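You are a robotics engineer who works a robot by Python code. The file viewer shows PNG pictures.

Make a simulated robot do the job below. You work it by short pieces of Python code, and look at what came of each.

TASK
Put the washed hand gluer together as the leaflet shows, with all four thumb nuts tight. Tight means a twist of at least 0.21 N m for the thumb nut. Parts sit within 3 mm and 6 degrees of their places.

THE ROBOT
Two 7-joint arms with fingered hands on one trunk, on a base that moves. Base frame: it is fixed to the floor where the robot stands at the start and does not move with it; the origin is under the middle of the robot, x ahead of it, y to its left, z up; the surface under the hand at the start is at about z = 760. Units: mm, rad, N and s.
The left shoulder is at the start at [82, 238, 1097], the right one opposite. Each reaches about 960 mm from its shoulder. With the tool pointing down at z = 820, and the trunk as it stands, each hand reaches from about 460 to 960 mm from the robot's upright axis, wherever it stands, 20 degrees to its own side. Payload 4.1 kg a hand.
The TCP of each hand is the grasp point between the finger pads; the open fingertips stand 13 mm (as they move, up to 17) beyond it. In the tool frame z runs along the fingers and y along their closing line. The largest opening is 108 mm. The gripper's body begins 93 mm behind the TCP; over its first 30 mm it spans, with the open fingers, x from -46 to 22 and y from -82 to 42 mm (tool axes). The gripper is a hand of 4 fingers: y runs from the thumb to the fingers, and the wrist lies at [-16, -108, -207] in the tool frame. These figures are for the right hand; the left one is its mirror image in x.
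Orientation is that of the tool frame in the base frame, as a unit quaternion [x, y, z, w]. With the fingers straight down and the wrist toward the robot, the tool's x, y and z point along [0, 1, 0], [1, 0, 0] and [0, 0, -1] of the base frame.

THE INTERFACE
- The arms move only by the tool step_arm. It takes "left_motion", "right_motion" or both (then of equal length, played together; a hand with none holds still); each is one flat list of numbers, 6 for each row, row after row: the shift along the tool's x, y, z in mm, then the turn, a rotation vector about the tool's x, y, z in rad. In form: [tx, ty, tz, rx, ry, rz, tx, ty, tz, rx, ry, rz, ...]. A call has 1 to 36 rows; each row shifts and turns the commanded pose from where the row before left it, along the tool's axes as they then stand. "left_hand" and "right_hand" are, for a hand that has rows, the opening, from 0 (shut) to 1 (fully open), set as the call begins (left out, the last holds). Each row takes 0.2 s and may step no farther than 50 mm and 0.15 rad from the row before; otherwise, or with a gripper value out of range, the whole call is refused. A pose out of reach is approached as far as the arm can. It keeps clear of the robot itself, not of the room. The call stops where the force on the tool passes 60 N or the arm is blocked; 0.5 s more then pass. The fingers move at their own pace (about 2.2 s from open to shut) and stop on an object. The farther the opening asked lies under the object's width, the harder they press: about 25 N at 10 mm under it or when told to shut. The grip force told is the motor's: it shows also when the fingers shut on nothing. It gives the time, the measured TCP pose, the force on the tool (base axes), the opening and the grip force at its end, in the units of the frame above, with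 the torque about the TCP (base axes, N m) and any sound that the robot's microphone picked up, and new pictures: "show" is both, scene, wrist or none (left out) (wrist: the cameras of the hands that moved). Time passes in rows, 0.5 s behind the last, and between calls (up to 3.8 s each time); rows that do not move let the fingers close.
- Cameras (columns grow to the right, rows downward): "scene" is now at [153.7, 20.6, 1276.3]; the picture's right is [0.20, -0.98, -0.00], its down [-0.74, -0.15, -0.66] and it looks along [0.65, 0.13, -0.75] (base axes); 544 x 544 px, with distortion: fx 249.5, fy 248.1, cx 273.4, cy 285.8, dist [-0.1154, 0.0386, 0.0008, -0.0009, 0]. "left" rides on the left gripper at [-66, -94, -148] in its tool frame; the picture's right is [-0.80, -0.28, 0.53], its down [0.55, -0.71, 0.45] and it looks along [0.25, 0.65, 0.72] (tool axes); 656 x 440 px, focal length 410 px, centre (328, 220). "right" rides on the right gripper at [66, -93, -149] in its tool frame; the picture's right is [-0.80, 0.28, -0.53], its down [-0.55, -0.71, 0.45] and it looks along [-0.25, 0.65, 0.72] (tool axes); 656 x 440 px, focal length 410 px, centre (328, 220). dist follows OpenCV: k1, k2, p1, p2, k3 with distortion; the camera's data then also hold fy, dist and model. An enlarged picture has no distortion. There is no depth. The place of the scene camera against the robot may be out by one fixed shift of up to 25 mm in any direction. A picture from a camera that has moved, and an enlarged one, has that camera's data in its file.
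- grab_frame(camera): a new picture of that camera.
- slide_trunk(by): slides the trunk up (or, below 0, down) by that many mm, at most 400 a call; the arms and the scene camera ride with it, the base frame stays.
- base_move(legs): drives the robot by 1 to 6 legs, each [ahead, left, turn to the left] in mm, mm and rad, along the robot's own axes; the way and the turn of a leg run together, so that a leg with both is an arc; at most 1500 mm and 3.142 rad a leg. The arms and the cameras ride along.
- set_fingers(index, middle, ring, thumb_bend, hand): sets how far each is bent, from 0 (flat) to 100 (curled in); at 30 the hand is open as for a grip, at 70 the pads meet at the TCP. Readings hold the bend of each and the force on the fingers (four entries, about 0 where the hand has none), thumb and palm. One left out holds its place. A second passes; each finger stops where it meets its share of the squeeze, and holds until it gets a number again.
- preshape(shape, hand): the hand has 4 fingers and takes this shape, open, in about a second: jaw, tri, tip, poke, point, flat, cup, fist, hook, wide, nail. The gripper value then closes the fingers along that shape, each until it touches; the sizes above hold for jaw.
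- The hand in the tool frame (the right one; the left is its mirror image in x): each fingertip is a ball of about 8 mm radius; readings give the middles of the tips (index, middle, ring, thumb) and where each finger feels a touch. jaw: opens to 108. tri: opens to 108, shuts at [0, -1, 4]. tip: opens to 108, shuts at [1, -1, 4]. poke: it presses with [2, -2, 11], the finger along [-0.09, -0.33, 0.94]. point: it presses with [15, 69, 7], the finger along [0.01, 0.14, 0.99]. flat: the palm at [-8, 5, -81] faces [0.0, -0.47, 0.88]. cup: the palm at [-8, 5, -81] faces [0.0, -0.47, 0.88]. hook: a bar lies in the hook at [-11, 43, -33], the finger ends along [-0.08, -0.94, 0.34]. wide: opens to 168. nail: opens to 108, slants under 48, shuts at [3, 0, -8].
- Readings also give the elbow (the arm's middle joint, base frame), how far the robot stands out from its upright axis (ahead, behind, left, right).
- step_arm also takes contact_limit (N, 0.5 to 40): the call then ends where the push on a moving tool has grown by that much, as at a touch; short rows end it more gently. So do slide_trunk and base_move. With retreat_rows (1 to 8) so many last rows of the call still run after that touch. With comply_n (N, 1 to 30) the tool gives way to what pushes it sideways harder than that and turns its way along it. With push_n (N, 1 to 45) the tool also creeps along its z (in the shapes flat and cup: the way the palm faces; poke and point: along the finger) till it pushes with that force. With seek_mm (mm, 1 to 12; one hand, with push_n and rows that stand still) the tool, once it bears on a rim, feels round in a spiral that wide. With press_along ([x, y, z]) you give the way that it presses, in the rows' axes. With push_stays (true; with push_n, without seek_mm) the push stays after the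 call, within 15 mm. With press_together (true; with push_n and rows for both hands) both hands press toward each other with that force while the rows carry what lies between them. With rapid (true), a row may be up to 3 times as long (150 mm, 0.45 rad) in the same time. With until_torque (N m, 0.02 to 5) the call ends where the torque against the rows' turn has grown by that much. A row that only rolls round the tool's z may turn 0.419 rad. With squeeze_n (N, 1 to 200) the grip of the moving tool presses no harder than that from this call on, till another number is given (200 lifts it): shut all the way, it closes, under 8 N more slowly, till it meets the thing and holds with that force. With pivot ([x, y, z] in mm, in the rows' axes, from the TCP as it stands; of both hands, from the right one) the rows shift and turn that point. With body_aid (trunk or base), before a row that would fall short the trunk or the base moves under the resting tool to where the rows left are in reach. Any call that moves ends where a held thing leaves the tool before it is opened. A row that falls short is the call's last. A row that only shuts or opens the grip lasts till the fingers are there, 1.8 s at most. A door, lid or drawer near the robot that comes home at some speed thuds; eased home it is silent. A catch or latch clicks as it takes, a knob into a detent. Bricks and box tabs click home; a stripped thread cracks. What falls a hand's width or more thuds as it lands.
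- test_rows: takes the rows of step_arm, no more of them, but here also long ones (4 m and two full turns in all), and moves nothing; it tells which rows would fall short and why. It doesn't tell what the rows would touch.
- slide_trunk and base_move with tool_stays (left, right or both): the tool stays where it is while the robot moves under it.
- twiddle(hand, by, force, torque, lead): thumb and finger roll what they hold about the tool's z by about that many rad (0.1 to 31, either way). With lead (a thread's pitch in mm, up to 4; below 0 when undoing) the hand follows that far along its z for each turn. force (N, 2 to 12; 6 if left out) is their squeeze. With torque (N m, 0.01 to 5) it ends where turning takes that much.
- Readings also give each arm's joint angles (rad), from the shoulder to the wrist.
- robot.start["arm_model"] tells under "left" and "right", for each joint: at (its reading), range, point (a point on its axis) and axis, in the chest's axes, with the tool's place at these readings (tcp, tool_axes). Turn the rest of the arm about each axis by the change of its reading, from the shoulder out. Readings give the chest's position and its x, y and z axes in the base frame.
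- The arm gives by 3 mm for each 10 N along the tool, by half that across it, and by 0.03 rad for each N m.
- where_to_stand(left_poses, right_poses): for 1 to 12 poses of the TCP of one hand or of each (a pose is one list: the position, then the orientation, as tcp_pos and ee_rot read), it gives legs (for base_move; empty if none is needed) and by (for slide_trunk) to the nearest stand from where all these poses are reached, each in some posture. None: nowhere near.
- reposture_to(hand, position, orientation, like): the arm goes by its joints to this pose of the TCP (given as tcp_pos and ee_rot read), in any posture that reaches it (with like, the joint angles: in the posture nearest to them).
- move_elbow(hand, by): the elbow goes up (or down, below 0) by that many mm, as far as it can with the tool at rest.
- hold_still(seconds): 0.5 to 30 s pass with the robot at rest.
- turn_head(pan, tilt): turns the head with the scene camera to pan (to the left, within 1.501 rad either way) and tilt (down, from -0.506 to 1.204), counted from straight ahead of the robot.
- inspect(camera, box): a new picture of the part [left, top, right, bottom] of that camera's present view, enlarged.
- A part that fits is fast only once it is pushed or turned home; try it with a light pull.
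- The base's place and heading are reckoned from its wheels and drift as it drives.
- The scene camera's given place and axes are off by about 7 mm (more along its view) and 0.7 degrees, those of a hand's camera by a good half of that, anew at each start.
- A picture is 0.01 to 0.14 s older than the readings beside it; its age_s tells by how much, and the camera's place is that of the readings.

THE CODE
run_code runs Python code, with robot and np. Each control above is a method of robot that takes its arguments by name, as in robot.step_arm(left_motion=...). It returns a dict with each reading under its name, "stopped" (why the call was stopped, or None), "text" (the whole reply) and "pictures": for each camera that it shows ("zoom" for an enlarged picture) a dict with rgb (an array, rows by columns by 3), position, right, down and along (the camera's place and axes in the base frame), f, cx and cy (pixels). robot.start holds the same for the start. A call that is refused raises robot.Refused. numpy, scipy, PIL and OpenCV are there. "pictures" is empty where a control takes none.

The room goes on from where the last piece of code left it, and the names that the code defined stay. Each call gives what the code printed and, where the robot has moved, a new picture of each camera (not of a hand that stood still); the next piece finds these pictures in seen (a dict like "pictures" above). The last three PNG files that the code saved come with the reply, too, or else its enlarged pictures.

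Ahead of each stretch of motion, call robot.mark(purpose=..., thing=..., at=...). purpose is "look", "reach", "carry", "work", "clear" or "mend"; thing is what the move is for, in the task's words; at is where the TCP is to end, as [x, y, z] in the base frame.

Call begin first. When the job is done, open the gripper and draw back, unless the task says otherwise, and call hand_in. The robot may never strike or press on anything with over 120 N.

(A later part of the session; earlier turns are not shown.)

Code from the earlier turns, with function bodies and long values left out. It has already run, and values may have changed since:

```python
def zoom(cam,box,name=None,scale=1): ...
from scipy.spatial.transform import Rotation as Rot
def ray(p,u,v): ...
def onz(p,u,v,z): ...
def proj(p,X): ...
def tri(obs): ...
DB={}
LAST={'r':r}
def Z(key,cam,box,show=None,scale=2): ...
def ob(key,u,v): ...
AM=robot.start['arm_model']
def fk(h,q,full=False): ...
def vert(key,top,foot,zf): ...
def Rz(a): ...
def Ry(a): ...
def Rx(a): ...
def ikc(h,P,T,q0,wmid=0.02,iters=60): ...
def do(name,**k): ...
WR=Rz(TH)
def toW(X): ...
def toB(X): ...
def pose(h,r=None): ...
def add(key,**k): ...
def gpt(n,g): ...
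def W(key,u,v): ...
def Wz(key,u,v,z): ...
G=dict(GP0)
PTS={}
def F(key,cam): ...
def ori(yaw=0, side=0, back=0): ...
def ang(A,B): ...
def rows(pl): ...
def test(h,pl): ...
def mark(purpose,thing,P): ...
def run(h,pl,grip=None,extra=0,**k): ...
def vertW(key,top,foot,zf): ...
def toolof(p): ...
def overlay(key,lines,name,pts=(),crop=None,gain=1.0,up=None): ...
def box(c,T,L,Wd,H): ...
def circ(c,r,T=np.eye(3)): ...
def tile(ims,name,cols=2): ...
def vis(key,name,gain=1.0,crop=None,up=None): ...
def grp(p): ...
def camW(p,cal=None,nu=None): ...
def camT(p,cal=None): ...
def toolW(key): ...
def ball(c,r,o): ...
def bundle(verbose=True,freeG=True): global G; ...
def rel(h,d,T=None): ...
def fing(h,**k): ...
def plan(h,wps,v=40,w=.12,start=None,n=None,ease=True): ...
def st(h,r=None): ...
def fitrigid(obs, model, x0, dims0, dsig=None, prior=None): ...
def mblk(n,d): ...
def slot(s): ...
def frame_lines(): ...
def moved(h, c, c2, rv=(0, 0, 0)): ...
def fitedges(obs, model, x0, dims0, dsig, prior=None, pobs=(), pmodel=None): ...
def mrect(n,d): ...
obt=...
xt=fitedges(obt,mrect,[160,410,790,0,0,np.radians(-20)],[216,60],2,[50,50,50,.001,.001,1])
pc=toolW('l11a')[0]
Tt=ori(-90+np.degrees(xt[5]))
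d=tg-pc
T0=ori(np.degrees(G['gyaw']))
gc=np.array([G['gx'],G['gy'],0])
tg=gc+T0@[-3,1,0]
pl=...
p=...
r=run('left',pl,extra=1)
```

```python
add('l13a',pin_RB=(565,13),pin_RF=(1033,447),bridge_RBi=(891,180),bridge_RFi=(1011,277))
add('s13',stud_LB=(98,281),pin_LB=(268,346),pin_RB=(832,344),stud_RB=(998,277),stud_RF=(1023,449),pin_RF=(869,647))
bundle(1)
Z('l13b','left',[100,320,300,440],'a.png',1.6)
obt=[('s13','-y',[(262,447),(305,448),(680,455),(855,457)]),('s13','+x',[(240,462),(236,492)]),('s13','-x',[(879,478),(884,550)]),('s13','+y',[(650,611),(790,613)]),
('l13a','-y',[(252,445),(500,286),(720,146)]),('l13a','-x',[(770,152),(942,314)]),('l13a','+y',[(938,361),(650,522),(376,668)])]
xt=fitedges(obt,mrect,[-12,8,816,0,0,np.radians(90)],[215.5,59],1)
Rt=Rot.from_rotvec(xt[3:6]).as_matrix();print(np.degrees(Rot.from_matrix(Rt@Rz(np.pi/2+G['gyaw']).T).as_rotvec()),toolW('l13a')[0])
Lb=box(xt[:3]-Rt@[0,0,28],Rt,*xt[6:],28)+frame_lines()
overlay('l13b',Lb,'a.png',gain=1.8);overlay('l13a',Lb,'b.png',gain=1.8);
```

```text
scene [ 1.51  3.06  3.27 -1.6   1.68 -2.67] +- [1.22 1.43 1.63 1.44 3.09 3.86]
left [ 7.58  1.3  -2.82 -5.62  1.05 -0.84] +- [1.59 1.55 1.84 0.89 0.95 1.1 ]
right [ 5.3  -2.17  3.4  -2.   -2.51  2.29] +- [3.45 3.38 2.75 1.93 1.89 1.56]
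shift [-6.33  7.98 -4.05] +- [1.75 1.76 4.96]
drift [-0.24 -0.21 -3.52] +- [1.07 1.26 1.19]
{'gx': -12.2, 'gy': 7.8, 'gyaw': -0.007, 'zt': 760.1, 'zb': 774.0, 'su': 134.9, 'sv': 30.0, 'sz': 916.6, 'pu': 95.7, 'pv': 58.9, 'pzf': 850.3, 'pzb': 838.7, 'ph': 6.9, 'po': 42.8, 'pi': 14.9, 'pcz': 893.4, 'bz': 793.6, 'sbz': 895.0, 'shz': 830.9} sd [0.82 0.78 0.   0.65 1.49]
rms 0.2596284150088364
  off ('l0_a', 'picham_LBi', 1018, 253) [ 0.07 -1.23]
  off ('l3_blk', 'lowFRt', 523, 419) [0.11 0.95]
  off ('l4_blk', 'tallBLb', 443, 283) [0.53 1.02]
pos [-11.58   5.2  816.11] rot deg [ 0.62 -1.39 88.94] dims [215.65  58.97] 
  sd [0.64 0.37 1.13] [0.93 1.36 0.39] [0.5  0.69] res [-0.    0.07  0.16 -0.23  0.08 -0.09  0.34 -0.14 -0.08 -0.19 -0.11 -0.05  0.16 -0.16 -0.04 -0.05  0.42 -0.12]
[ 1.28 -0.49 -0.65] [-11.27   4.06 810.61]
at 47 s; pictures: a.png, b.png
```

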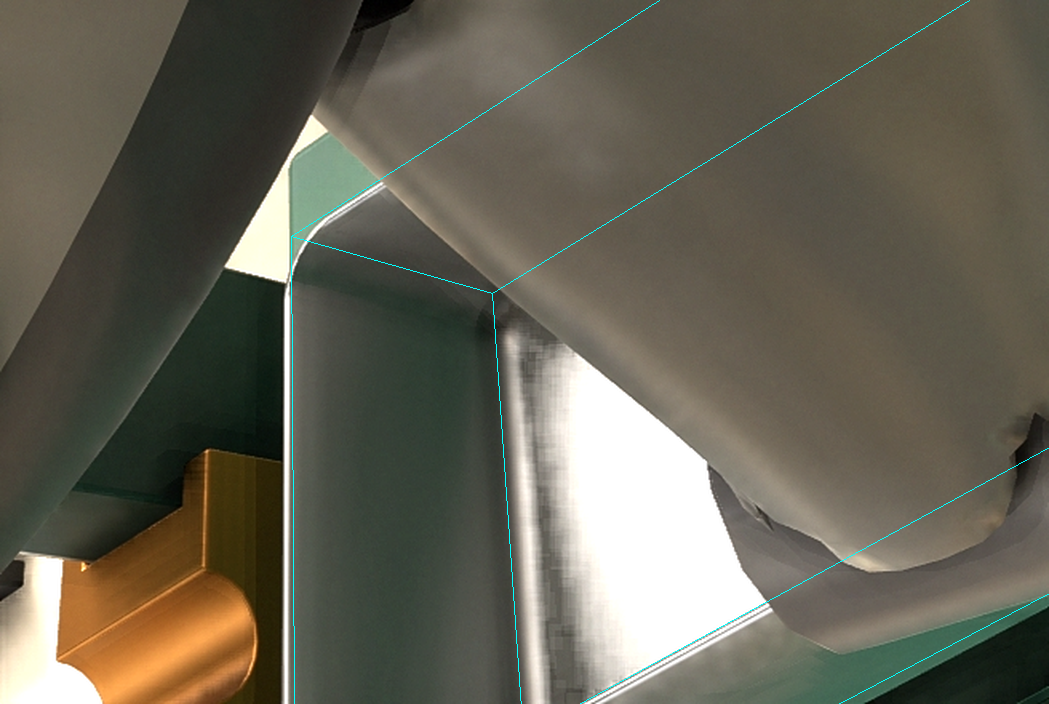

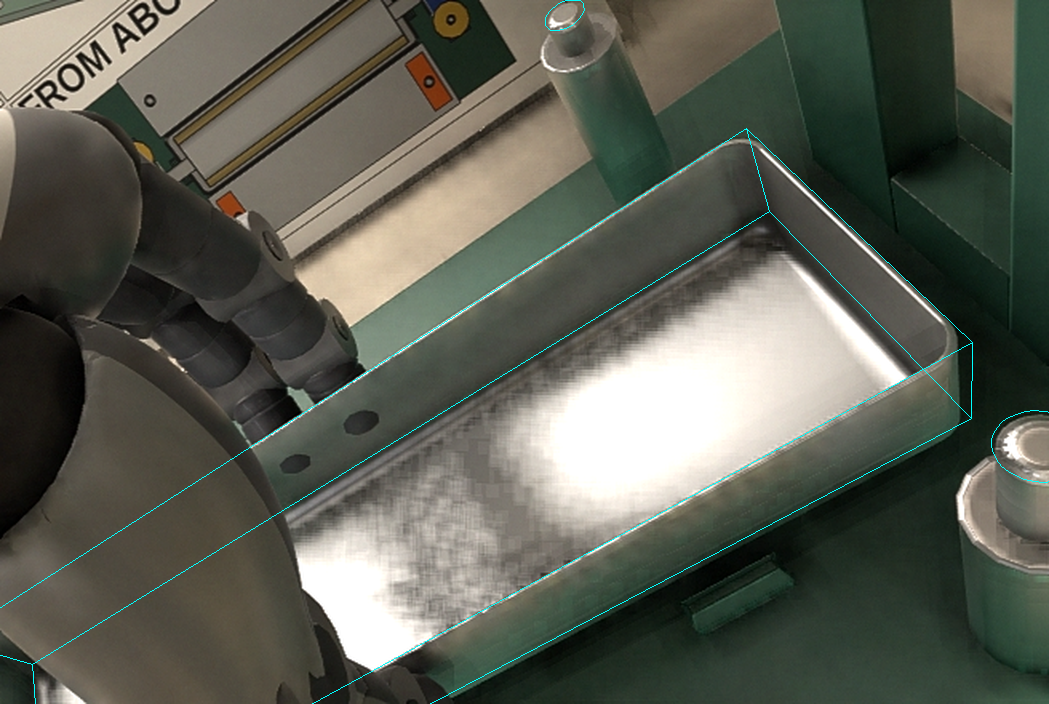

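```python
obt+=[('l13b','+x',[(286,300),(286,700)]),('l13b','-y',[(385,185)]),('l13b','+y',[(590,703),(770,607)])]
xt=fitedges(obt,mrect,[-12,8,816,0,0,np.radians(90)],[215.5,59],1)
Rt=Rot.from_rotvec(xt[3:6]).as_matrix();rv=-np.degrees(Rot.from_matrix(Rt@Rz(np.pi/2+G['gyaw']).T).as_rotvec());print(rv)
c=xt[:3]-Rt@[0,0,28];print(c)
A=moved('left',c,[G['gx'],G['gy'],783],rv);B=moved('left',c,[G['gx'],G['gy'],770],rv)
r=run('left',plan('left',[(*A,3),(*B,2.5)],ease=False),contact_limit=4)
Z('l14','left',[330,60,656,380],'a.png',1.6);Z('s14','scene',[205,260,335,370]);
Lb=box([G['gx'],G['gy'],G['zb']],Rz(np.pi/2+G['gyaw']),215.6,59,28)+frame_lines()
overlay('l14',Lb,'a.png',gain=1.8);overlay('s14',Lb,'b.png');
```

```text
pos [-12.     5.17 816.68] rot deg [ 1.1  -1.12 89.11] dims [215.49  59.16] 
  sd [0.33 0.23 0.57] [0.54 0.6  0.2 ] [0.37 0.42] res [-0.25 -0.16  0.1  -0.21  0.15 -0.03  0.44 -0.17 -0.12 -0.16 -0.17 -0.06  0.2  -0.08 -0.2  -0.01  0.37 -0.27 -0.09 -0.08  0.59  0.    0.19]
[-1.42  0.01  0.48]
[-11.99   5.86 788.69]
STOPPED: stopped in row 7 (left hand): the force on the tool changed by as much as was asked; the commanded pose now lies on the row's line, as far along as the tool got
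left t 48.8 P [-12.53   6.75 797.1 ] F [ 0.34 -0.7  -1.8 ] M [0. 0. 0.] w 53.5 grip 14.1 ff [7.0, 3.8, 2.1, 0.1, 12.8, 0.1]
   q [1.375, 0.485, -2.136, 2.159, 0.333, -1.403, 2.44] elbow [ -17.86  298.9  1187.6 ] chest z 1242.1
   left_touch [[-8.4, 28.8, 4.1], [10.0, 28.9, 4.2], [27.2, 28.8, -0.2], [4.5, -31.4, 3.3]]
   err [-1.18  0.69  6.04] rot deg [-0.08 -0.01 -0.  ]
    ["left joints allow a turn about the tool's z of: [6.283, -1.047]", "stopped in row 7 (left hand): the force on the tool changed by as much as was asked; the commanded pose now lies on the row's line, as far along as the tool got"]
at 49 s; pictures: scene, left, a.png, b.png
```

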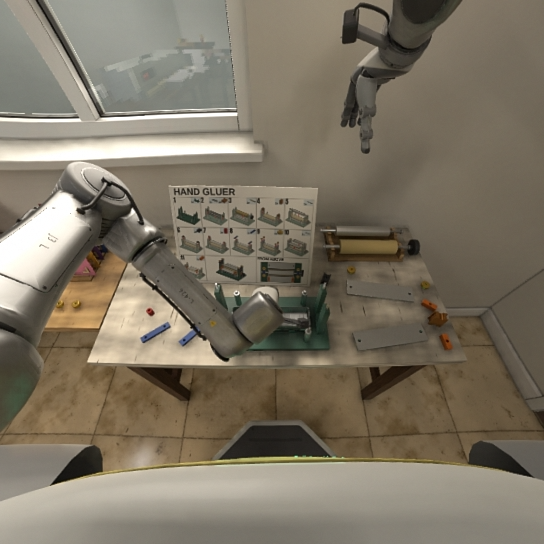

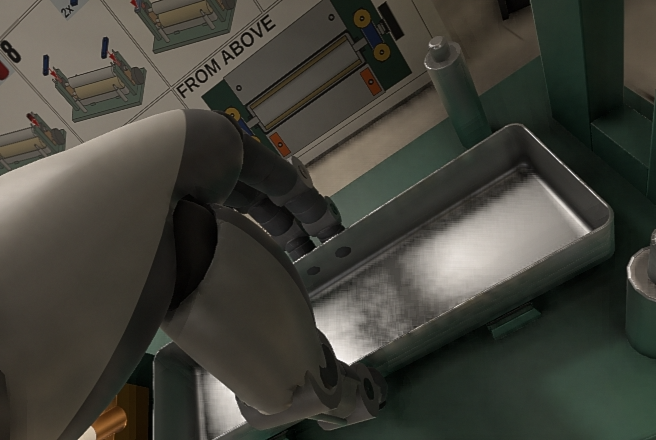

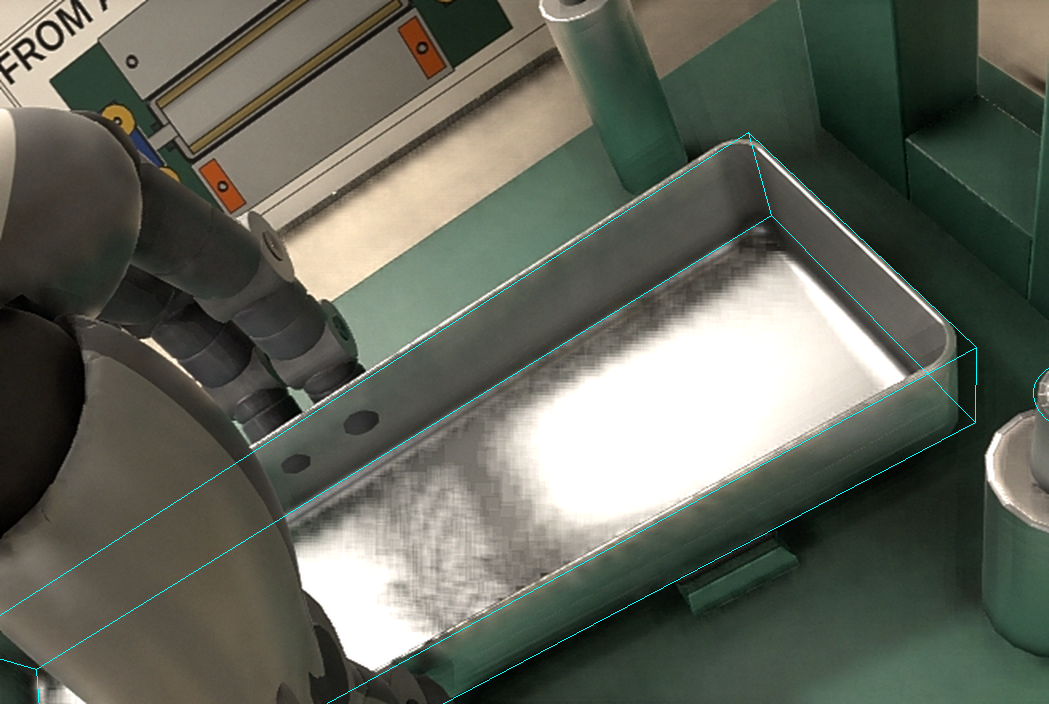

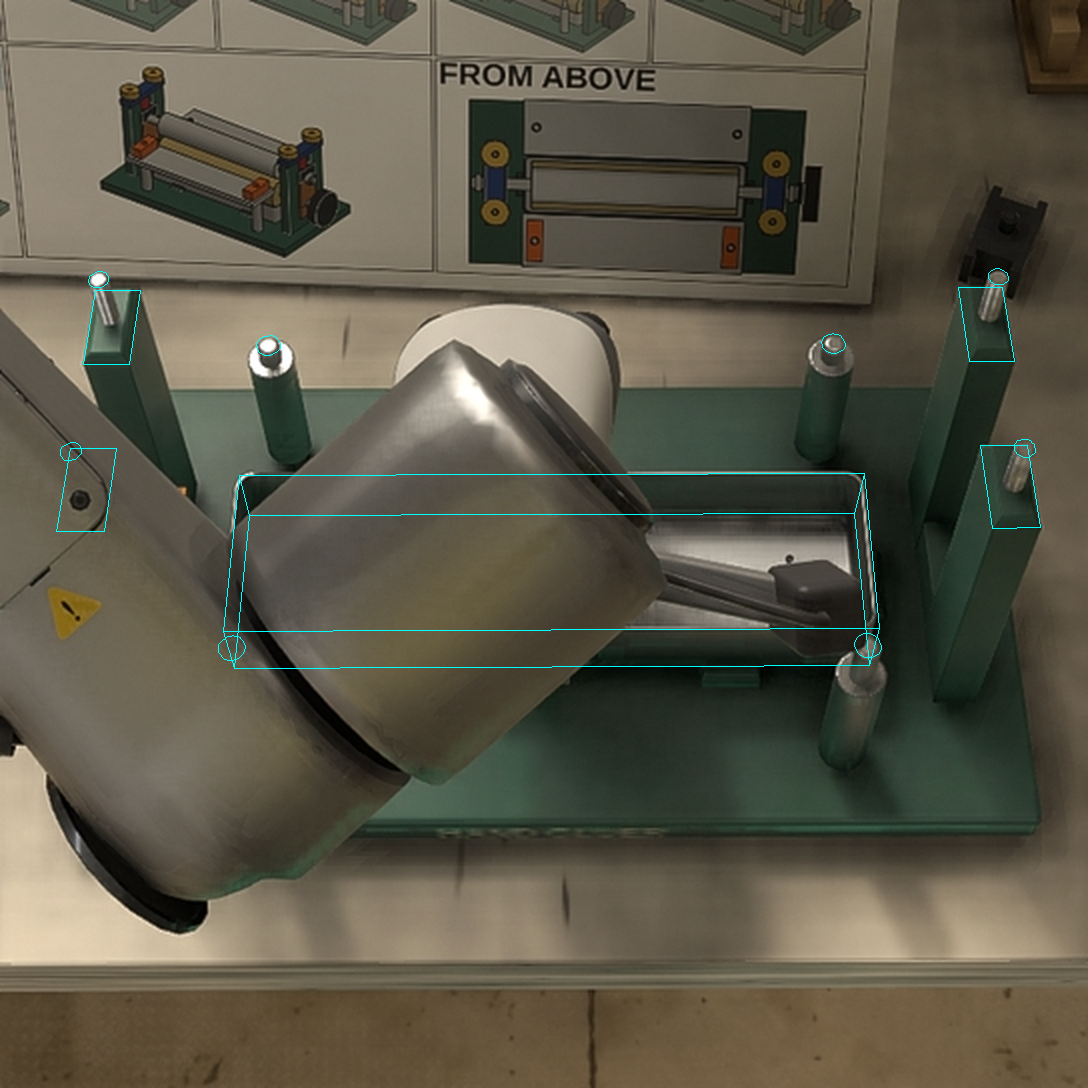

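```python
A=Wz('l4_st',681,275,763);B=Wz('l4_st',1005,700,763);print('wedge foot',A,B)
n=np.cross(B-A,[0,0,1.]);o,d=ray(*W('l4_st',1049,78));E=o+d*((A-o)@n)/(d@n);print('edge',E,'slope',(E[2]-A[2])/(A[0]-E[0]))
print('stand',PTS['standBL'],Wz('l4_st',775,218,763),Wz('r0_a',152,118,763),'leafBR',Wz('s3_gr',629,193,760),PTS['leafBL'])
print('leaf TL',tri([W('s3',169.5,185),W('l3',385.5,122.5)]),'TR',tri([W('s3',319.5,187.5),W('r3',217,262)]))
print('sill',tri([W('s3',262,162),W('r3',126,81)]))
print('wall',Wz('l4_far',0,395,760),Wz('l4_far',1049,168,760),Wz('r3_roll',560,115,760),Wz('r3_roll',970,350,760))
print('nuts',Wz('l4_far',348,467,772),Wz('l4_far',707,363,772),'low2',Wz('l4_far',912,301,760),Wz('l4_far',1006,366,760))
for n in('nut1','nut2','p1a','p1b','p2a','or1','or2','blackR','blackL','red1','b1a','b1b','b2a','b2b','rackFL','yelL','silL','tallFLb','tallBLb','tallFLt','tallBRt'):print(n,PTS[n])
print(LAST['r']['right_joint angles'],pose('right'))
```

```text
wedge foot [314.41 209.   763.  ] [202.49 215.86 763.  ]
edge [282.28 210.97 875.13] slope 3.489780377253407
stand [327.63 292.87 766.24] [322.01 166.73 763.  ] [ 305.11 -126.75  763.  ] leafBR [ 117.79 -117.01  760.  ] [139.07 301.24 762.78]
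leaf TL (array([ 285.4 ,  292.49, 1026.96]), [0.46527699964713604, 0.46527699964720526]) TR (array([ 265.97, -125.85, 1025.31]), [1.4966479775914765, 1.4966479775915538])
sill (array([ 364.88,   31.84, 1047.66]), [0.0634251139955473, 0.06342511399545982])
wall [410.45 225.78 760.  ] [407.39 -65.96 760.  ] [ 404.67 -196.43  760.  ] [ 408.57 -422.98  760.  ]
nuts [367.96 183.59 772.  ] [370.56  92.39 772.  ] low2 [380.86  11.93 760.  ] [359.65   8.97 760.  ]
nut1 [ 179.45 -263.57  772.88]
nut2 [ 115.38 -505.03  771.45]
p1a [ 112.51 -249.42  764.35]
p1b [  82.14 -439.08  765.49]
p2a [ -73.15 -239.15  766.18]
or1 [  37.51 -489.13  773.68]
or2 [ -86.55 -494.88  773.98]
blackR [ 143.23 -170.79  782.84]
blackL [ 58.35 259.16 782.69]
red1 [ 23.64 373.4  777.95]
b1a [-59.03 366.14 766.65]
b1b [-23.4  317.91 766.69]
b2a [-67.31 250.83 767.51]
b2b [-22.58 210.7  766.46]
rackFL [ 225.79 -193.86  760.06]
yelL [ 255.11 -171.54  805.58]
silL [ 334.8  -171.86  806.76]
tallFLb [356.82 326.96 760.25]
tallBLb [375.39 333.63 759.9 ]
tallFLt [356.94 328.31 806.42]
tallBRt [388.89 299.27 804.7 ]
[1.531, 1.025, -0.958, 1.663, -1.899, 1.536, -2.208] (array([ 172.28, -161.99, 1211.5 ]), array([[ 0.01,  1.  , -0.  ],
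       [ 1.  , -0.01, -0.  ],
       [-0.  , -0.  , -1.  ]]))
at 49 s; pictures: none, as the robot has not moved
```

```python
P,T=toolW('l8')
for n,(a,b) in dict(PIP=((555,574),(362,42)),DIP=((527,677),(458,166)),tIP=((235,611),(498,486)),tMCP=((143,485),(400,455))).items():
    X,e=tri([W('s8',*a),W('l8',*b)]);print(n,T.T@(X-P),e)
def onplane(key,u,v,P,T,ax,val):
    o,d=ray(*W(key,u,v));o=T.T@(o-P);d=T.T@d;return o+d*(val-o[ax])/d[ax]
for n,(u,v,xx) in dict(MCPi=(535,320,-12),MCPm=(590,230,10),tbase=(120,232,-5),back=(565,115,15),back2=(490,45,15),palm=(400,330,-15),ringPIP=(693,387,20),midPIP=(645,509,2)).items():print(n,onplane('s8',u,v,P,T,0,xx))
P,T=toolW('l4_blk')
for n,(u,v,xx) in dict(MCPi=(518,283,-14),PIP=(680,347,-19),DIP=(749,412,-17),tIP=(620,580,-6),tMCP=(513,505,-8),tbase=(370,362,-8),flange=(190,400,-10)).items():print('half open',n,onplane('s4_hand',u,v,P,T,0,xx))
r=LAST['r'];C=WR.T@np.array(r['chest axes']).T;cp=toW(r['chest position'])
for h in('left','right'):
    p,t,pts,axs=fk(h,r[h+'_joint angles'],True);print(h,(C@pts.T).T+cp,(C@axs.T).T,C@p+cp,pose(h)[0],toW(r[h+'_elbow']),sep='\n')
p=F('s14f','scene');vis('s14f','a.png',up=2)
Z('t','left',[0,0,656,440],None);
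```

```text
PIP [-20.19  30.12 -34.14] [0.25706503563259786, 0.2570650356325543]
DIP [-18.43  21.86  -8.05] [0.49462077796910564, 0.4946207779691941]
tIP [ -8.48 -30.27 -14.74] [0.42126756578247165, 0.42126756578245367]
tMCP [-13.21 -38.25 -48.85] [0.6298293174042375, 0.6298293174041982]
MCPi [-12.    31.68 -82.45]
MCPm [ 10.    38.06 -84.15]
tbase [ -5.   -34.43 -95.13]
back [  15.     35.65 -103.87]
back2 [  15.     25.23 -117.51]
palm [-15.    10.36 -82.83]
ringPIP [ 20.    50.21 -41.9 ]
midPIP [  2.    42.31 -28.86]
half open MCPi [-14.    28.99 -85.17]
half open PIP [-19.    43.2  -38.42]
half open DIP [-17.    39.34 -11.02]
half open tIP [ -6.   -43.79 -18.1 ]
half open tMCP [ -8.   -43.64 -53.9 ]
half open tbase [  -8.    -27.42 -104.56]
half open flange [ -10.    -77.48 -133.52]
left
[[-409.58  160.63 1242.62]
 [-387.82  228.87 1259.35]
 [-276.85  254.9  1244.59]
 [ -16.72  295.72 1185.52]
 [ -43.38  222.15 1107.77]
 [-122.12   27.52 1005.18]
 [ -88.8    26.53  961.43]]
[[-0.01 -0.95 -0.3 ]
 [ 0.19 -0.29  0.94]
 [-0.97 -0.23  0.13]
 [-0.26  0.74 -0.62]
 [ 0.5   0.65  0.58]
 [-0.51  0.76 -0.41]
 [-0.6   0.02  0.8 ]]
[-13.01   6.78 799.03]
[-12.53   6.75 797.1 ]
[ -17.86  298.9  1187.6 ]
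right
[[-411.76 -170.67 1242.16]
 [-390.51 -238.23 1261.98]
 [-305.05 -312.58 1281.03]
 [ -87.71 -462.7  1336.52]
 [ -10.   -396.24 1377.69]
 [  60.44 -177.56 1420.51]
 [  93.61 -177.62 1376.64]]
[[-0.01 -0.96  0.29]
 [-0.04 -0.29 -0.95]
 [ 0.74 -0.65  0.17]
 [-0.35 -0.16  0.92]
 [ 0.5   0.8   0.33]
 [-0.64  0.6  -0.48]
 [ 0.6  -0.   -0.8 ]]
[ 169.16 -161.69 1213.75]
[ 172.28 -161.99 1211.5 ]
[ -91.24 -460.28 1337.6 ]
at 49 s; pictures: a.png
```

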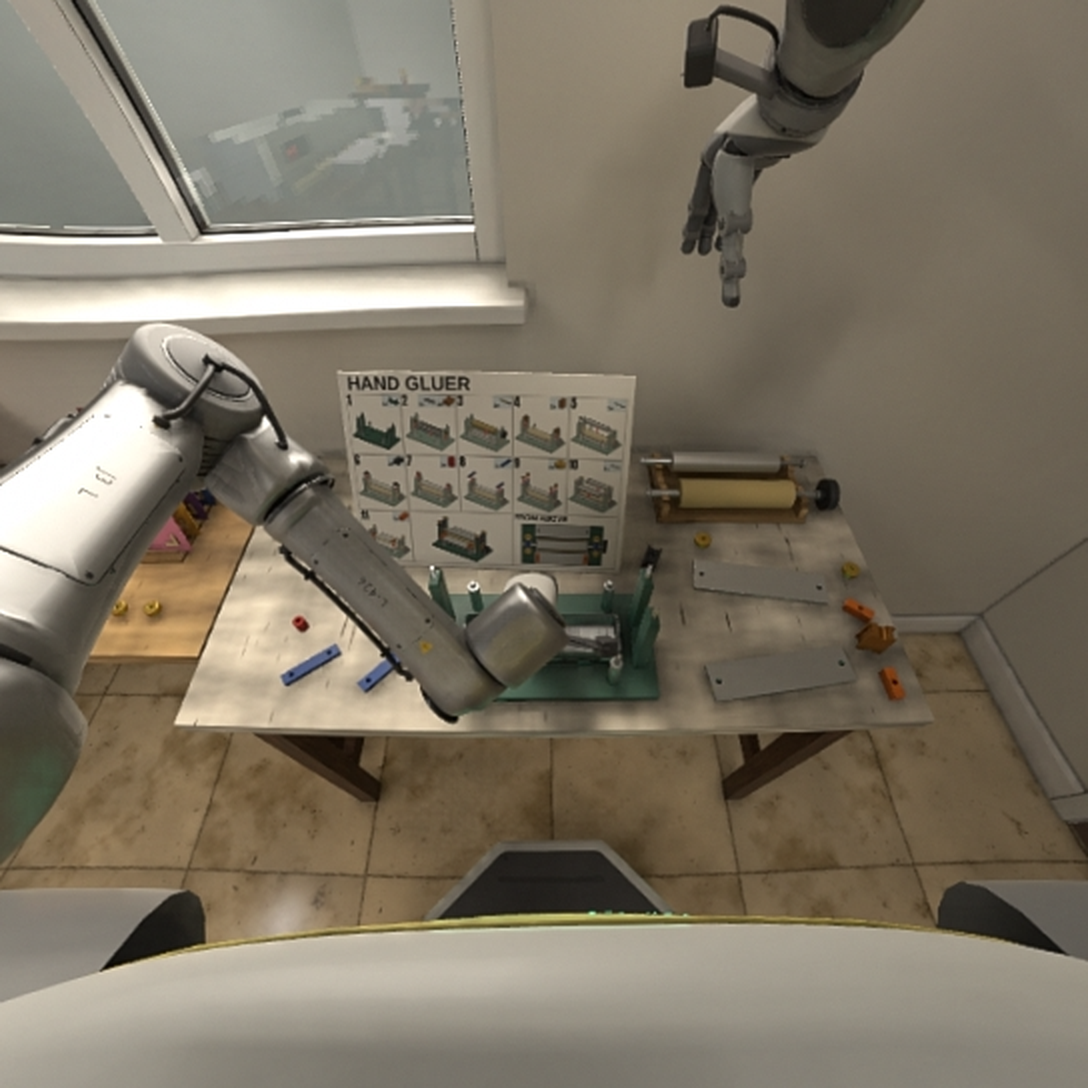

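```python
def chest(r=None):
    r=r or LAST['r'];return toW(r['chest position']),WR.T@np.array(r['chest axes']).T
def stand(a,l,hd=0,z=1242):
    R=Rz(np.radians(hd));return np.array([a,l,z])+R@[6,1,0],R@Ry(.004)
def seg(a,b,r0,r1=None,n=None):
    a=np.array(a,float);b=np.array(b,float);r1=r0 if r1 is None else r1;n=n or max(2,int(np.linalg.norm(b-a)/(.6*min(r0,r1)))+1)
    return [[*(a+(b-a)*t),r0+(r1-r0)*t] for t in np.linspace(0,1,n)]
def handS(h,yf=(30,30,30),yt=-30,skip=()):
    S=[];N=[]
    def ad(n,s):
        if n not in skip:S.extend(s);N.extend([n]*len(s))
    for nm,x,xm,zt,y in zip(('index','middle','ring'),(9,-10,-28),(12,-11,-33),(4,4,0),yf):
        pip=(xm*.6+x*.4,22+.62*y,-33-.15*y+zt-4);dip=(x,9+.92*y,-7-.1*y+zt-4)
        ad(nm,seg((xm,29,-85),pip,12,10)+seg(pip,dip,10,8.5)+seg(dip,(x,y,zt),8.5,8))
    y=-yt;ip=(-2,-(9+1.02*y),-13-.1*y);mc=(0,-(28+.5*y),-46-.16*y)
    ad('thumb',seg((0,-30,-98),mc,19,15)+seg(mc,ip,13,10.5)+seg(ip,(-2,yt,4),10,8))
    for x0,x1 in((8,0),(-12,-16),(-32,-32)):ad('palm',seg((x0,20,-95),(x1,-60,-143),19,24))
    ad('palm',seg((-16,-68,-155),(-16,-108,-207),38,38))
    ad('cam',[[66+5,-93-8,-149-9,27]]+seg((66,-100,-158),(10,-85,-170),12))
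    S=np.array(S,float)
    if h=='left':S[:,0]*=-1
    return S,N
def armS(h,q,ch):
    cp,C=ch;p,t,pts,axs=fk(h,q,True);pts=pts@C.T+cp;axs=axs@C.T
    s=(pts[5]-pts[4])@axs[4];E=pts[4]+s*axs[4];u=(E-pts[5]);u/=np.linalg.norm(u)
    S=seg(pts[1],pts[3],62,58,5)+seg(pts[3],pts[4],58,42,3)+seg(pts[4],E,40,36,10)+seg(pts[5]-8*u,E+6*u,43,43,4)
    return np.array(S),['upper']*5+['elbow']*3+['fore']*10+['wrist']*4,C@p+cp,C@t
def sdbox(X,c,half,R=np.eye(3)):
    d=np.abs((X-c)@R)-half;return np.linalg.norm(np.maximum(d,0),axis=1)+np.minimum(d.max(1),0)
def sdcap(X,a,b,r):
    a=np.array(a,float);b=np.array(b,float);t=np.clip((X-a)@(b-a)/((b-a)@(b-a)),0,1);return np.linalg.norm(X-a-t[:,None]*(b-a),axis=1)-r
LBL,LBR,LTL,LTR=[np.array(v,float) for v in[(139,301,761),(118,-118,761),(286,293,1027),(265,-126,1027)]]
ey=(LBL-LBR)/np.linalg.norm(LBL-LBR);ez=(LTL-LBL)/np.linalg.norm(LTL-LBL);ez-=ey*(ez@ey);ez/=np.linalg.norm(ez);RLf=np.array([np.cross(ey,ez),ey,ez]).T
ENV={'table':lambda X:X[:,2]-760,'wall':lambda X:408-X[:,0],
'sill':lambda X:sdbox(X,[400,530,1064],[36,500,18]),
'leaflet':lambda X:sdbox(X,(LBL+LBR+LTL+LTR)/4+RLf[:,0]*1.5,[2,210.5,152.5],RLf),
'pages':lambda X:sdbox(X,[255,720,850],[115,132,90])}
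def wedge(X):
    Y=(X-[314.4,209,763])@Rz(np.radians(-2.9))
    d=np.c_[Y[:,1],-252-Y[:,1],Y[:,0]*.961+Y[:,2]*.2755,-(X-LBL)@RLf[:,0]]
    return np.linalg.norm(np.maximum(d,0),axis=1)+np.minimum(d.max(1),0)
ENV['wedge']=wedge
ENV['yellow']=lambda X:np.minimum(sdcap(X,(254,-245,806),(252,-398,806),23),sdcap(X,(255,-178,806),(252,-480,806),8))
ENV['silver']=lambda X:np.minimum(sdcap(X,(334,-240,806),(332,-404,806),18),sdcap(X,(335,-178,806),(332,-470,806),8))
ENV['rack']=lambda X:np.minimum(sdbox(X,[295,-322,765],[70,128,6]),np.minimum(sdbox(X,[295,-208,785],[62,6,26]),sdbox(X,[295,-436,785],[62,6,26])))
def posts(X):
    Y=np.abs((X-[G['gx'],G['gy'],0])@Rz(G['gyaw']))
    return np.minimum(np.minimum(sdbox(Y,[29,135,835],[14,7,61]),sdcap(Y,(30,135,890),(30,135,914),3)),np.minimum(sdcap(Y,(59,96,774),(59,96,824),8),sdcap(Y,(59,96,824),(59,96,846),4)))
ENV['posts']=posts
def clear(S,N,skip=(),top=4):
    out={}
    for e,f in ENV.items():
        if e in skip:continue
        d=f(S[:,:3])-S[:,3]
        for n in set(N):
            m=np.array([k==n for k in N]);out[(n,e)]=d[m].min()
    return sorted(((round(float(v)),)+k for k,v in out.items()))[:top]
def placeS(S,P,T):return np.c_[S[:,:3]@T.T+P,S[:,3]]
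r=LAST['r'];S,N,p,T=armS('left',r['left_joint angles'],chest());H,HN=handS('left',(34,34,34),-37)
S2,N2,p2,T2=armS('right',r['right_joint angles'],chest());H2,_=handS('right',(61,61,61),-61)
A=np.r_[S[5:],placeS(H,*pose('left')),placeS(H2,*pose('right'))];o=camW(DB['s14f'])['position']
overlay('s14f',sum([ball(a[:3],a[3],o) for a in A],[]),'a.png',up=2)
H,HN=handS('left',(32,32,33),-32);A=placeS(H,*toolW('l4_blk'));o=camW(DB['s4_hand'])['position']
overlay('s4_hand',sum([ball(a[:3],a[3],o) for a in A],[]),'b.png',gain=1.4);
```

```text
at 49 s; pictures: a.png, b.png
```

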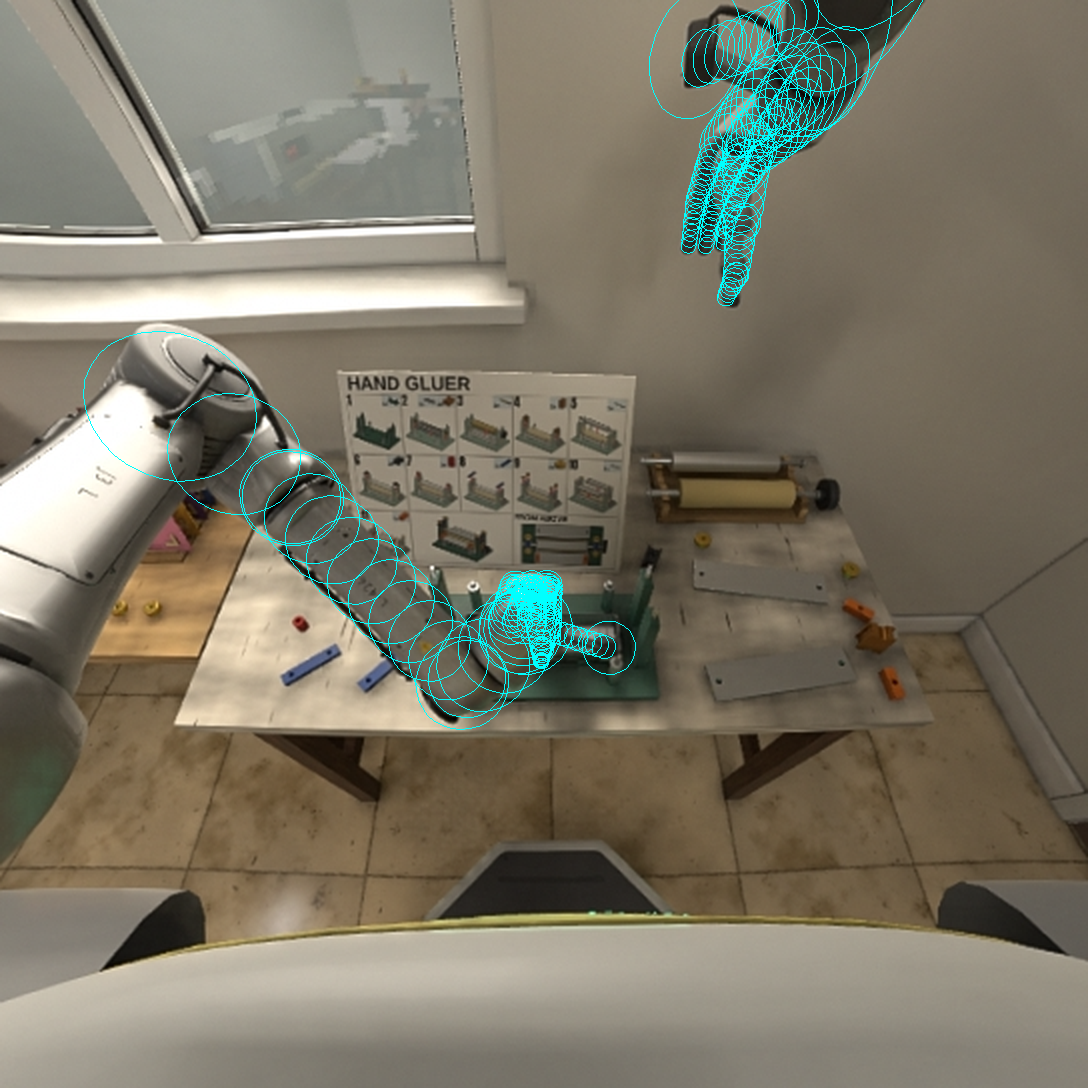

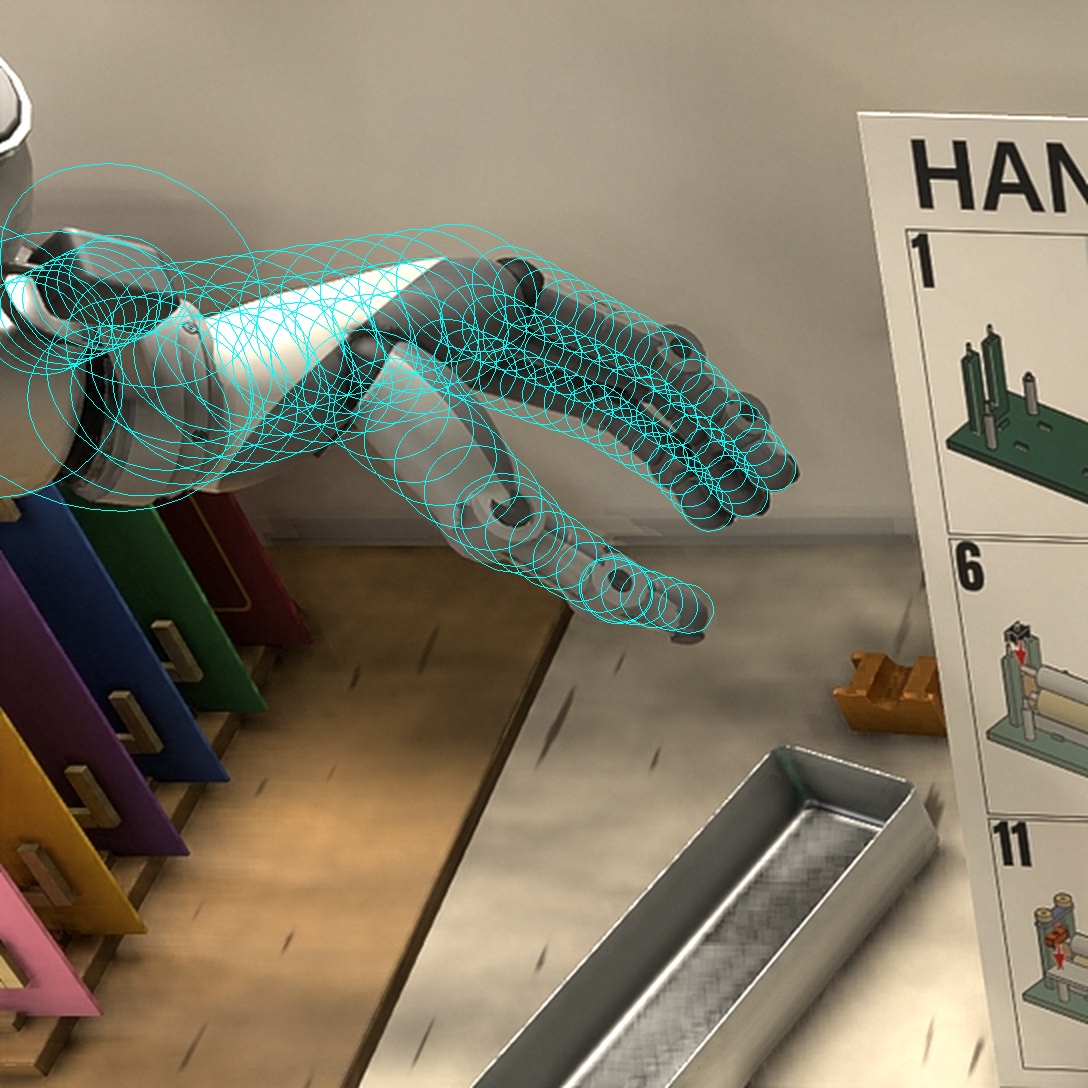

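```python
_h=handS
def handS(h,yf=(30,30,30),yt=-30,skip=()):
    S,N=_h(h,yf,yt,skip);S[S[:,3]==27,3]=21;return S,N
def newton(h,P,T,q,it=25):
    lo,hi=np.array(AM[h]['range']).T;q=np.array(q,float)
    for i in range(it):
        p,t,pts,axs=fk(h,q,True);e=np.r_[(P-p)/300,Rot.from_matrix(T@t.T).as_rotvec()]
        J=np.r_[np.cross(axs,p-pts).T/300,axs.T]
        if np.abs(e).max()<5e-4:return q,J
        dq=J.T@np.linalg.solve(J@J.T+1e-4*np.eye(6),e);n=np.abs(dq).max();q+=dq*min(1,.4/n)
    return None,None
def manifold(h,P,T,ch,q0,step=.15,n=40):
    cp,C=ch;Pc=C.T@(P-cp);Tc=C.T@T;lo,hi=np.array(AM[h]['range']).T
    q,e,m,_=ikc(h,Pc,Tc,q0)
    if e>3:return []
    q,J=newton(h,Pc,Tc,q)
    if q is None:return []
    out=[q]
    for sg in(1,-1):
        qq,JJ=q.copy(),J;v=sg*np.linalg.svd(J)[2][-1]
        for i in range(n):
            u=np.linalg.svd(JJ)[2][-1];v=u*np.sign(u@v);qq,JJ=newton(h,Pc,Tc,qq+step*v)
            if qq is None or (qq<lo).any() or (qq>hi).any():break
            out=out+[qq] if sg>0 else [qq]+out
    return out
def minclear(S,skip=()):return min((f(S[:,:3])-S[:,3]).min() for e,f in ENV.items() if e not in skip)
H,HN=handS('right',(34,30,30),-34)
for yaw in(80,90,98):
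    for side in(5,10,15,20):
        T=ori(yaw,side,3);P=np.array([372.8,-7.9,777.])
        print(yaw,side,clear(placeS(H,P,T),HN,skip=('table',),top=3))
```

```text
80 5 [(-10, 'palm', 'wall'), (-8, 'ring', 'wall'), (11, 'middle', 'wall')]
80 10 [(-5, 'ring', 'wall'), (-1, 'palm', 'wall'), (12, 'middle', 'wall')]
80 15 [(-4, 'ring', 'wall'), (8, 'palm', 'wall'), (12, 'middle', 'wall')]
80 20 [(-3, 'ring', 'wall'), (12, 'middle', 'wall'), (13, 'cam', 'leaflet')]
90 5 [(-9, 'palm', 'wall'), (-2, 'ring', 'wall'), (17, 'middle', 'wall')]
90 10 [(0, 'ring', 'wall'), (1, 'palm', 'wall'), (17, 'middle', 'wall')]
90 15 [(1, 'ring', 'wall'), (10, 'palm', 'wall'), (17, 'middle', 'wall')]
90 20 [(1, 'ring', 'wall'), (17, 'middle', 'wall'), (19, 'palm', 'wall')]
98 5 [(-18, 'palm', 'wall'), (2, 'ring', 'wall'), (18, 'thumb', 'wall')]
98 10 [(-5, 'palm', 'wall'), (4, 'ring', 'wall'), (19, 'thumb', 'wall')]
98 15 [(5, 'ring', 'wall'), (7, 'palm', 'wall'), (19, 'thumb', 'wall')]
98 20 [(6, 'ring', 'wall'), (19, 'palm', 'wall'), (19, 'thumb', 'wall')]
at 49 s; pictures: none, as the robot has not moved
```

```python
def survey(h,P,T,ch,seeds,show=True):
    res=[]
    for q0 in seeds:
        M=manifold(h,P,T,ch,q0,step=.25,n=14)
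        line=[]
        for q in M:
            S,N,_,_=armS(h,q,ch);lo,hi=np.array(AM[h]['range']).T
            line.append((minclear(S),np.minimum(q-lo,hi-q).min(),q,S[5,:3]))
        res.append(line)
        if show and line:
            b=max(line,key=lambda x:min(x[0],40)+30*min(x[1],.3));S,N,_,_=armS(h,b[2],ch)
            print('   clr',[int(x[0]) for x in line],'elz',int(line[0][3][2]),int(line[-1][3][2]),'best q',b[2],clear(S,N,top=1))
    return res
P=np.array([372.8,-7.9,777.]);T=ori(95,18,3)
seeds=[[.8,.7,-.5,.9,1.5,-1.7,-1.5],[.8,.7,-.5,.9,-1.6,1.7,1.6]]
for sa,sl,hd,z in[(-400,-200,0,1100),(-350,-200,0,1150),(-350,-100,20,1150),(-330,-200,20,1200),(-330,-300,20,1150),(-380,-250,30,1100),(-300,-150,20,1240),(-380,-150,40,1150)]:
    print(sa,sl,hd,z);survey('right',P,T,stand(sa,sl,hd,z),seeds)
print(robot.where_to_stand(right_poses=[list(toB(P))+list(Rot.from_matrix(WR@T).as_quat())])['text'])
```

```text
-400 -200 0 1100
   clr [-32, -32, -32, -32, -32, -32, -32, -32, -32, -32, -32, -33, -33, -33, -32, -32, -32, -32, -32, -32, -32, -32, -32, -32, -32, -32, -32, -32, -33] elz 1030 1062 best q [ 1.36 -0.1  -0.73  0.51  1.34 -0.97 -1.19] [(-33, 'fore', 'leaflet')]
-350 -200 0 1150
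   clr [-32, -33, -31, -29, -29, -27, -24, -21, -19, -19, -21, -24, -28, -32, -31, -26] elz 976 1148 best q [ 1.32  0.14 -1.34  0.98  1.59 -0.66 -0.82] [(-20, 'fore', 'leaflet')]
   clr [25, 25, 26, 27, 28, 21, 15, 11, 7, 5, 3, 2, 1, 1, 1, 2, 3, 4, 6, 9, 12] elz 1153 971 best q [ 1.53  0.1  -2.17  0.73  0.09  0.47  1.3 ] [(28, 'wrist', 'wall')]
-350 -100 20 1150
   clr [-31, -31, -32, -59, -38, -36, -32, -27, -21, -19, -20, -20, -19, -19, -18, -17, -16, -14, -11, -6, 2, 13, 22, 23, 24, 25] elz 937 1167 best q [ 1.43  0.9  -2.08  1.5   0.16  0.11  0.98] [(26, 'wrist', 'wall')]
   clr [-19, 9, 3, -1, -6, -10, -13, -15, -17, -18, -18, -17, -16, -13, -8, -2, 4, 13, 23, 27, 26, 25, 24, 23] elz 858 1177 best q [ 1.4   0.91 -2.03  1.45 -0.1   0.16  1.21] [(28, 'wrist', 'wall')]
-330 -200 20 1200
   clr [-36, -37, -38, -36, -25, -23, -19, -20, -19, -19, -18, -16, -13, -10, -3, 5, 16, 22, 24, 25, 26, 27, 22] elz 941 1158 best q [ 1.37  0.65 -2.04  1.29 -0.01  0.07  1.22] [(28, 'wrist', 'wall')]
   clr [23, 24, 25, 26, 28, 19, 9, 0, -7, -13, -17, -20, -21, -22, -21, -20, -18, -15, -11, -7, -2, 3, 9] elz 1167 907 best q [ 1.36  0.65 -2.03  1.27 -0.07  0.09  1.27] [(28, 'wrist', 'wall')]
-330 -300 20 1150
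   clr [-35, -37, -32, -25, -22, -19, -20, -19, -18, -17, -16, -13, -11, -7, -1, 6, 17, 22, 24, 25, 26, 27, 22] elz 937 1148 best q [ 1.55  0.44 -2.18  1.16  0.27  0.11  1.22] [(28, 'wrist', 'wall')]
   clr [-1, -6, -11, -15, -18, -21, -23, -25, -25, -26, -25, -24, -21, -18, -12, -6, 1, 11, 21, 27, 26, 25, 24] elz 906 1164 best q [ 1.55  0.44 -2.18  1.16  0.25  0.11  1.24] [(28, 'wrist', 'wall')]
-380 -250 30 1100
   clr [-37, -38, -38, -38, -43, -36, -35, -35, -30, -25, -19, -19, -20, -19, -19, -18, -16, -15, -14, -12, -10, -6, -1, 7, 19, 23, 24, 25, 26] elz 1011 1159 best q [ 1.59  0.83 -2.21  1.4   0.36  0.11  1.06] [(27, 'wrist', 'wall')]
   clr [24, 26, 27, 26, 16, 6, -2, -9, -15, -20, -23, -25, -26, -27, -26, -25, -24, -22, -19, -15, -11, -6, 0] elz 1165 846 best q [ 1.58  0.84 -2.19  1.38  0.25  0.12  1.16] [(27, 'wrist', 'wall')]
-300 -150 20 1240
   clr [-37, -37, -37, -38, -30, -25, -21, -19, -20, -19, -18, -16, -13, -8, 0, 10, 22, 23, 24, 25, 27, 28, 16] elz 948 1166 best q [ 1.23  0.75 -1.95  1.37 -0.25  0.03  1.3 ] [(28, 'wrist', 'wall')]
   clr [5, 16, 9, 2, -2, -7, -12, -15, -18, -20, -22, -22, -22, -20, -16, -10, -2, 6, 17, 28, 27, 25, 24, 23] elz 924 1163 best q [ 1.23  0.75 -1.95  1.37 -0.24  0.03  1.29] [(28, 'wrist', 'wall')]
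-380 -150 40 1150
   clr [-39, -37, -36, -36, -36, -36, -64, -39, -38, -28, -20, -19, -20, -20, -19, -19, -18, -16, -15, -13, -10, -6, 1, 10, 22, 23, 24, 25, 26] elz 997 1166 best q [ 1.22  1.3  -1.93  1.59 -0.01  0.08  1.11] [(27, 'wrist', 'wall')]
   clr [-51, -17, 6, 0, -5, -10, -14, -17, -19, -21, -22, -22, -21, -20, -17, -14, -8, -1, 6, 16, 26, 27, 26, 24, 23] elz 848 1172 best q [ 1.21  1.3  -1.92  1.58 -0.07  0.09  1.16] [(27, 'wrist', 'wall')]
legs: [[225.0, 75.0, 0.0]]
by: 0.0
at 49 s; pictures: scene
```

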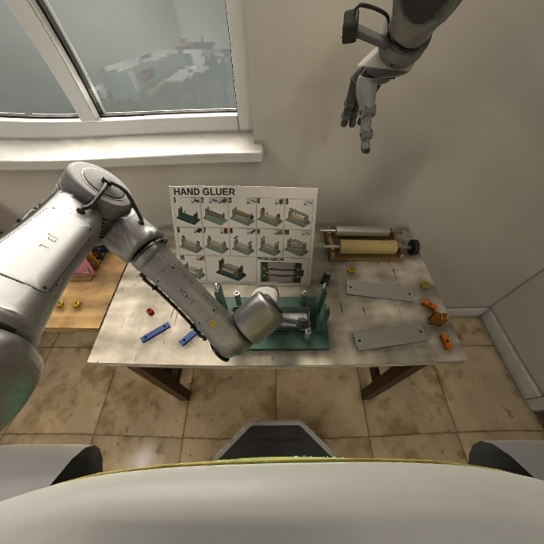

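```python
def simq(h,pl,q,ch,Wt=None):
    cp,C=ch;q=np.array(q,float);out=[q.copy()];lo,hi=np.array(AM[h]['range']).T
    p0,t0=fk(h,q);off=p0-C.T@(pl[0][0]-cp);Wi=np.diag(1/np.array(Wt if Wt is not None else [1]*7,float))
    for (Pa,Ta),(Pb,Tb) in zip(pl[:-1],pl[1:]):
        for s in(.5,1):
            P=C.T@(Pa+(Pb-Pa)*s-cp)+off;T=C.T@Ta@Rot.from_rotvec(Rot.from_matrix(Ta.T@Tb).as_rotvec()*s).as_matrix()
            for i in range(8):
                p,t,pts,axs=fk(h,q,True);e=np.r_[(P-p)/300,Rot.from_matrix(T@t.T).as_rotvec()]
                if np.abs(e).max()<3e-4:break
                J=np.r_[np.cross(axs,p-pts).T/300,axs.T];dq=Wi@J.T@np.linalg.solve(J@Wi@J.T+1e-4*np.eye(6),e);q+=dq*min(1,.3/np.abs(dq).max())
        out.append(q.copy())
    return np.array(out)
ch=chest()
cases=[((0.585,1.096,0.019,2.382,1.136,-1.902,0.876),((49.9,355.6,1162),ori(0)),[((190,420,1020),ori(-3,28)),((295,400,865),ori(-5,40))],(0.766,0.675,-0.087,0.819,1.408,-1.155,-0.155)),
((0.766,0.675,-0.087,0.819,1.408,-1.155,-0.155),((295,400,867),ori(-5,40)),[((310,377,825),ori(-5,16)),((312,374,806),ori(-5,12))],(0.691,0.602,-0.342,1.056,0.892,-0.956,0.103)),
((0.709,0.571,-0.351,0.946,0.916,-0.89,0.031),((313,374,777),ori(-5,12)),[((311,377,815),None),((235,385,880),ori(-20,12)),((90,300,945),ori(-60,12)),((-5,160,952),ori(-88,12)),((-13,137,923),ori(-90,12))],(0.52,0.737,-0.463,2.154,1.527,-1.573,-0.38)),
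((0.52,0.737,-0.463,2.154,1.527,-1.573,-0.38),((-13,137,923),ori(-90,12)),[((-12,139,843),ori(-93,13))],(0.459,0.693,-0.553,2.012,1.45,-1.518,-0.571)),
((0.45,0.686,-0.567,1.991,1.436,-1.506,-0.592),((-13,140,831),ori(-93,13)),[((-13,140,950),None),((45,265,945),ori(-100,6)),((145,395,870),ori(-110.4)),((160.5,410,823),None)],(0.805,0.773,-0.478,0.93,1.592,-1.749,-1.798)),
((0.815,0.716,-0.506,0.784,1.543,-1.7,-1.918),((160,415,779),ori(-110.6)),[((157,415,824),None),((70,385,900),ori(-90)),((-15,240,956),ori(-45)),((-14,70,958),ori(-5)),((-11,5,920),ori(0)),((-11,5,809),None)],(1.414,0.476,-2.131,2.183,0.377,-1.419,2.431))]
for q0,s,wp,q1 in cases:
    Q=simq('left',plan('left',wp,start=(np.array(s[0],float),s[1])),q0,ch);print(Q[-1],'act',np.array(q1),'max|q6|',np.abs(Q[:,5]).max().round(2),'max q4',Q[:,3].max().round(2))
```

```text
[ 0.78  0.63  0.01  0.77  1.33 -1.2  -0.19] act [ 0.77  0.68 -0.09  0.82  1.41 -1.16 -0.15] max|q6| 1.9 max q4 2.38
[ 0.7   0.6  -0.35  1.04  0.9  -0.96  0.1 ] act [ 0.69  0.6  -0.34  1.06  0.89 -0.96  0.1 ] max|q6| 1.16 max q4 1.05
[ 0.52  0.74 -0.45  2.15  1.54 -1.57 -0.38] act [ 0.52  0.74 -0.46  2.15  1.53 -1.57 -0.38] max|q6| 1.59 max q4 2.16
[ 0.45  0.69 -0.55  2.01  1.45 -1.52 -0.57] act [ 0.46  0.69 -0.55  2.01  1.45 -1.52 -0.57] max|q6| 1.57 max q4 2.15
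[ 0.8   0.76 -0.44  0.93  1.56 -1.76 -1.8 ] act [ 0.81  0.77 -0.48  0.93  1.59 -1.75 -1.8 ] max|q6| 1.8 max q4 2.14
[ 0.42  0.33 -1.15  2.08 -0.11 -1.73  1.28] act [ 1.41  0.48 -2.13  2.18  0.38 -1.42  2.43] max|q6| 2.08 max q4 2.57
at 49 s; pictures: none, as the robot has not moved
```

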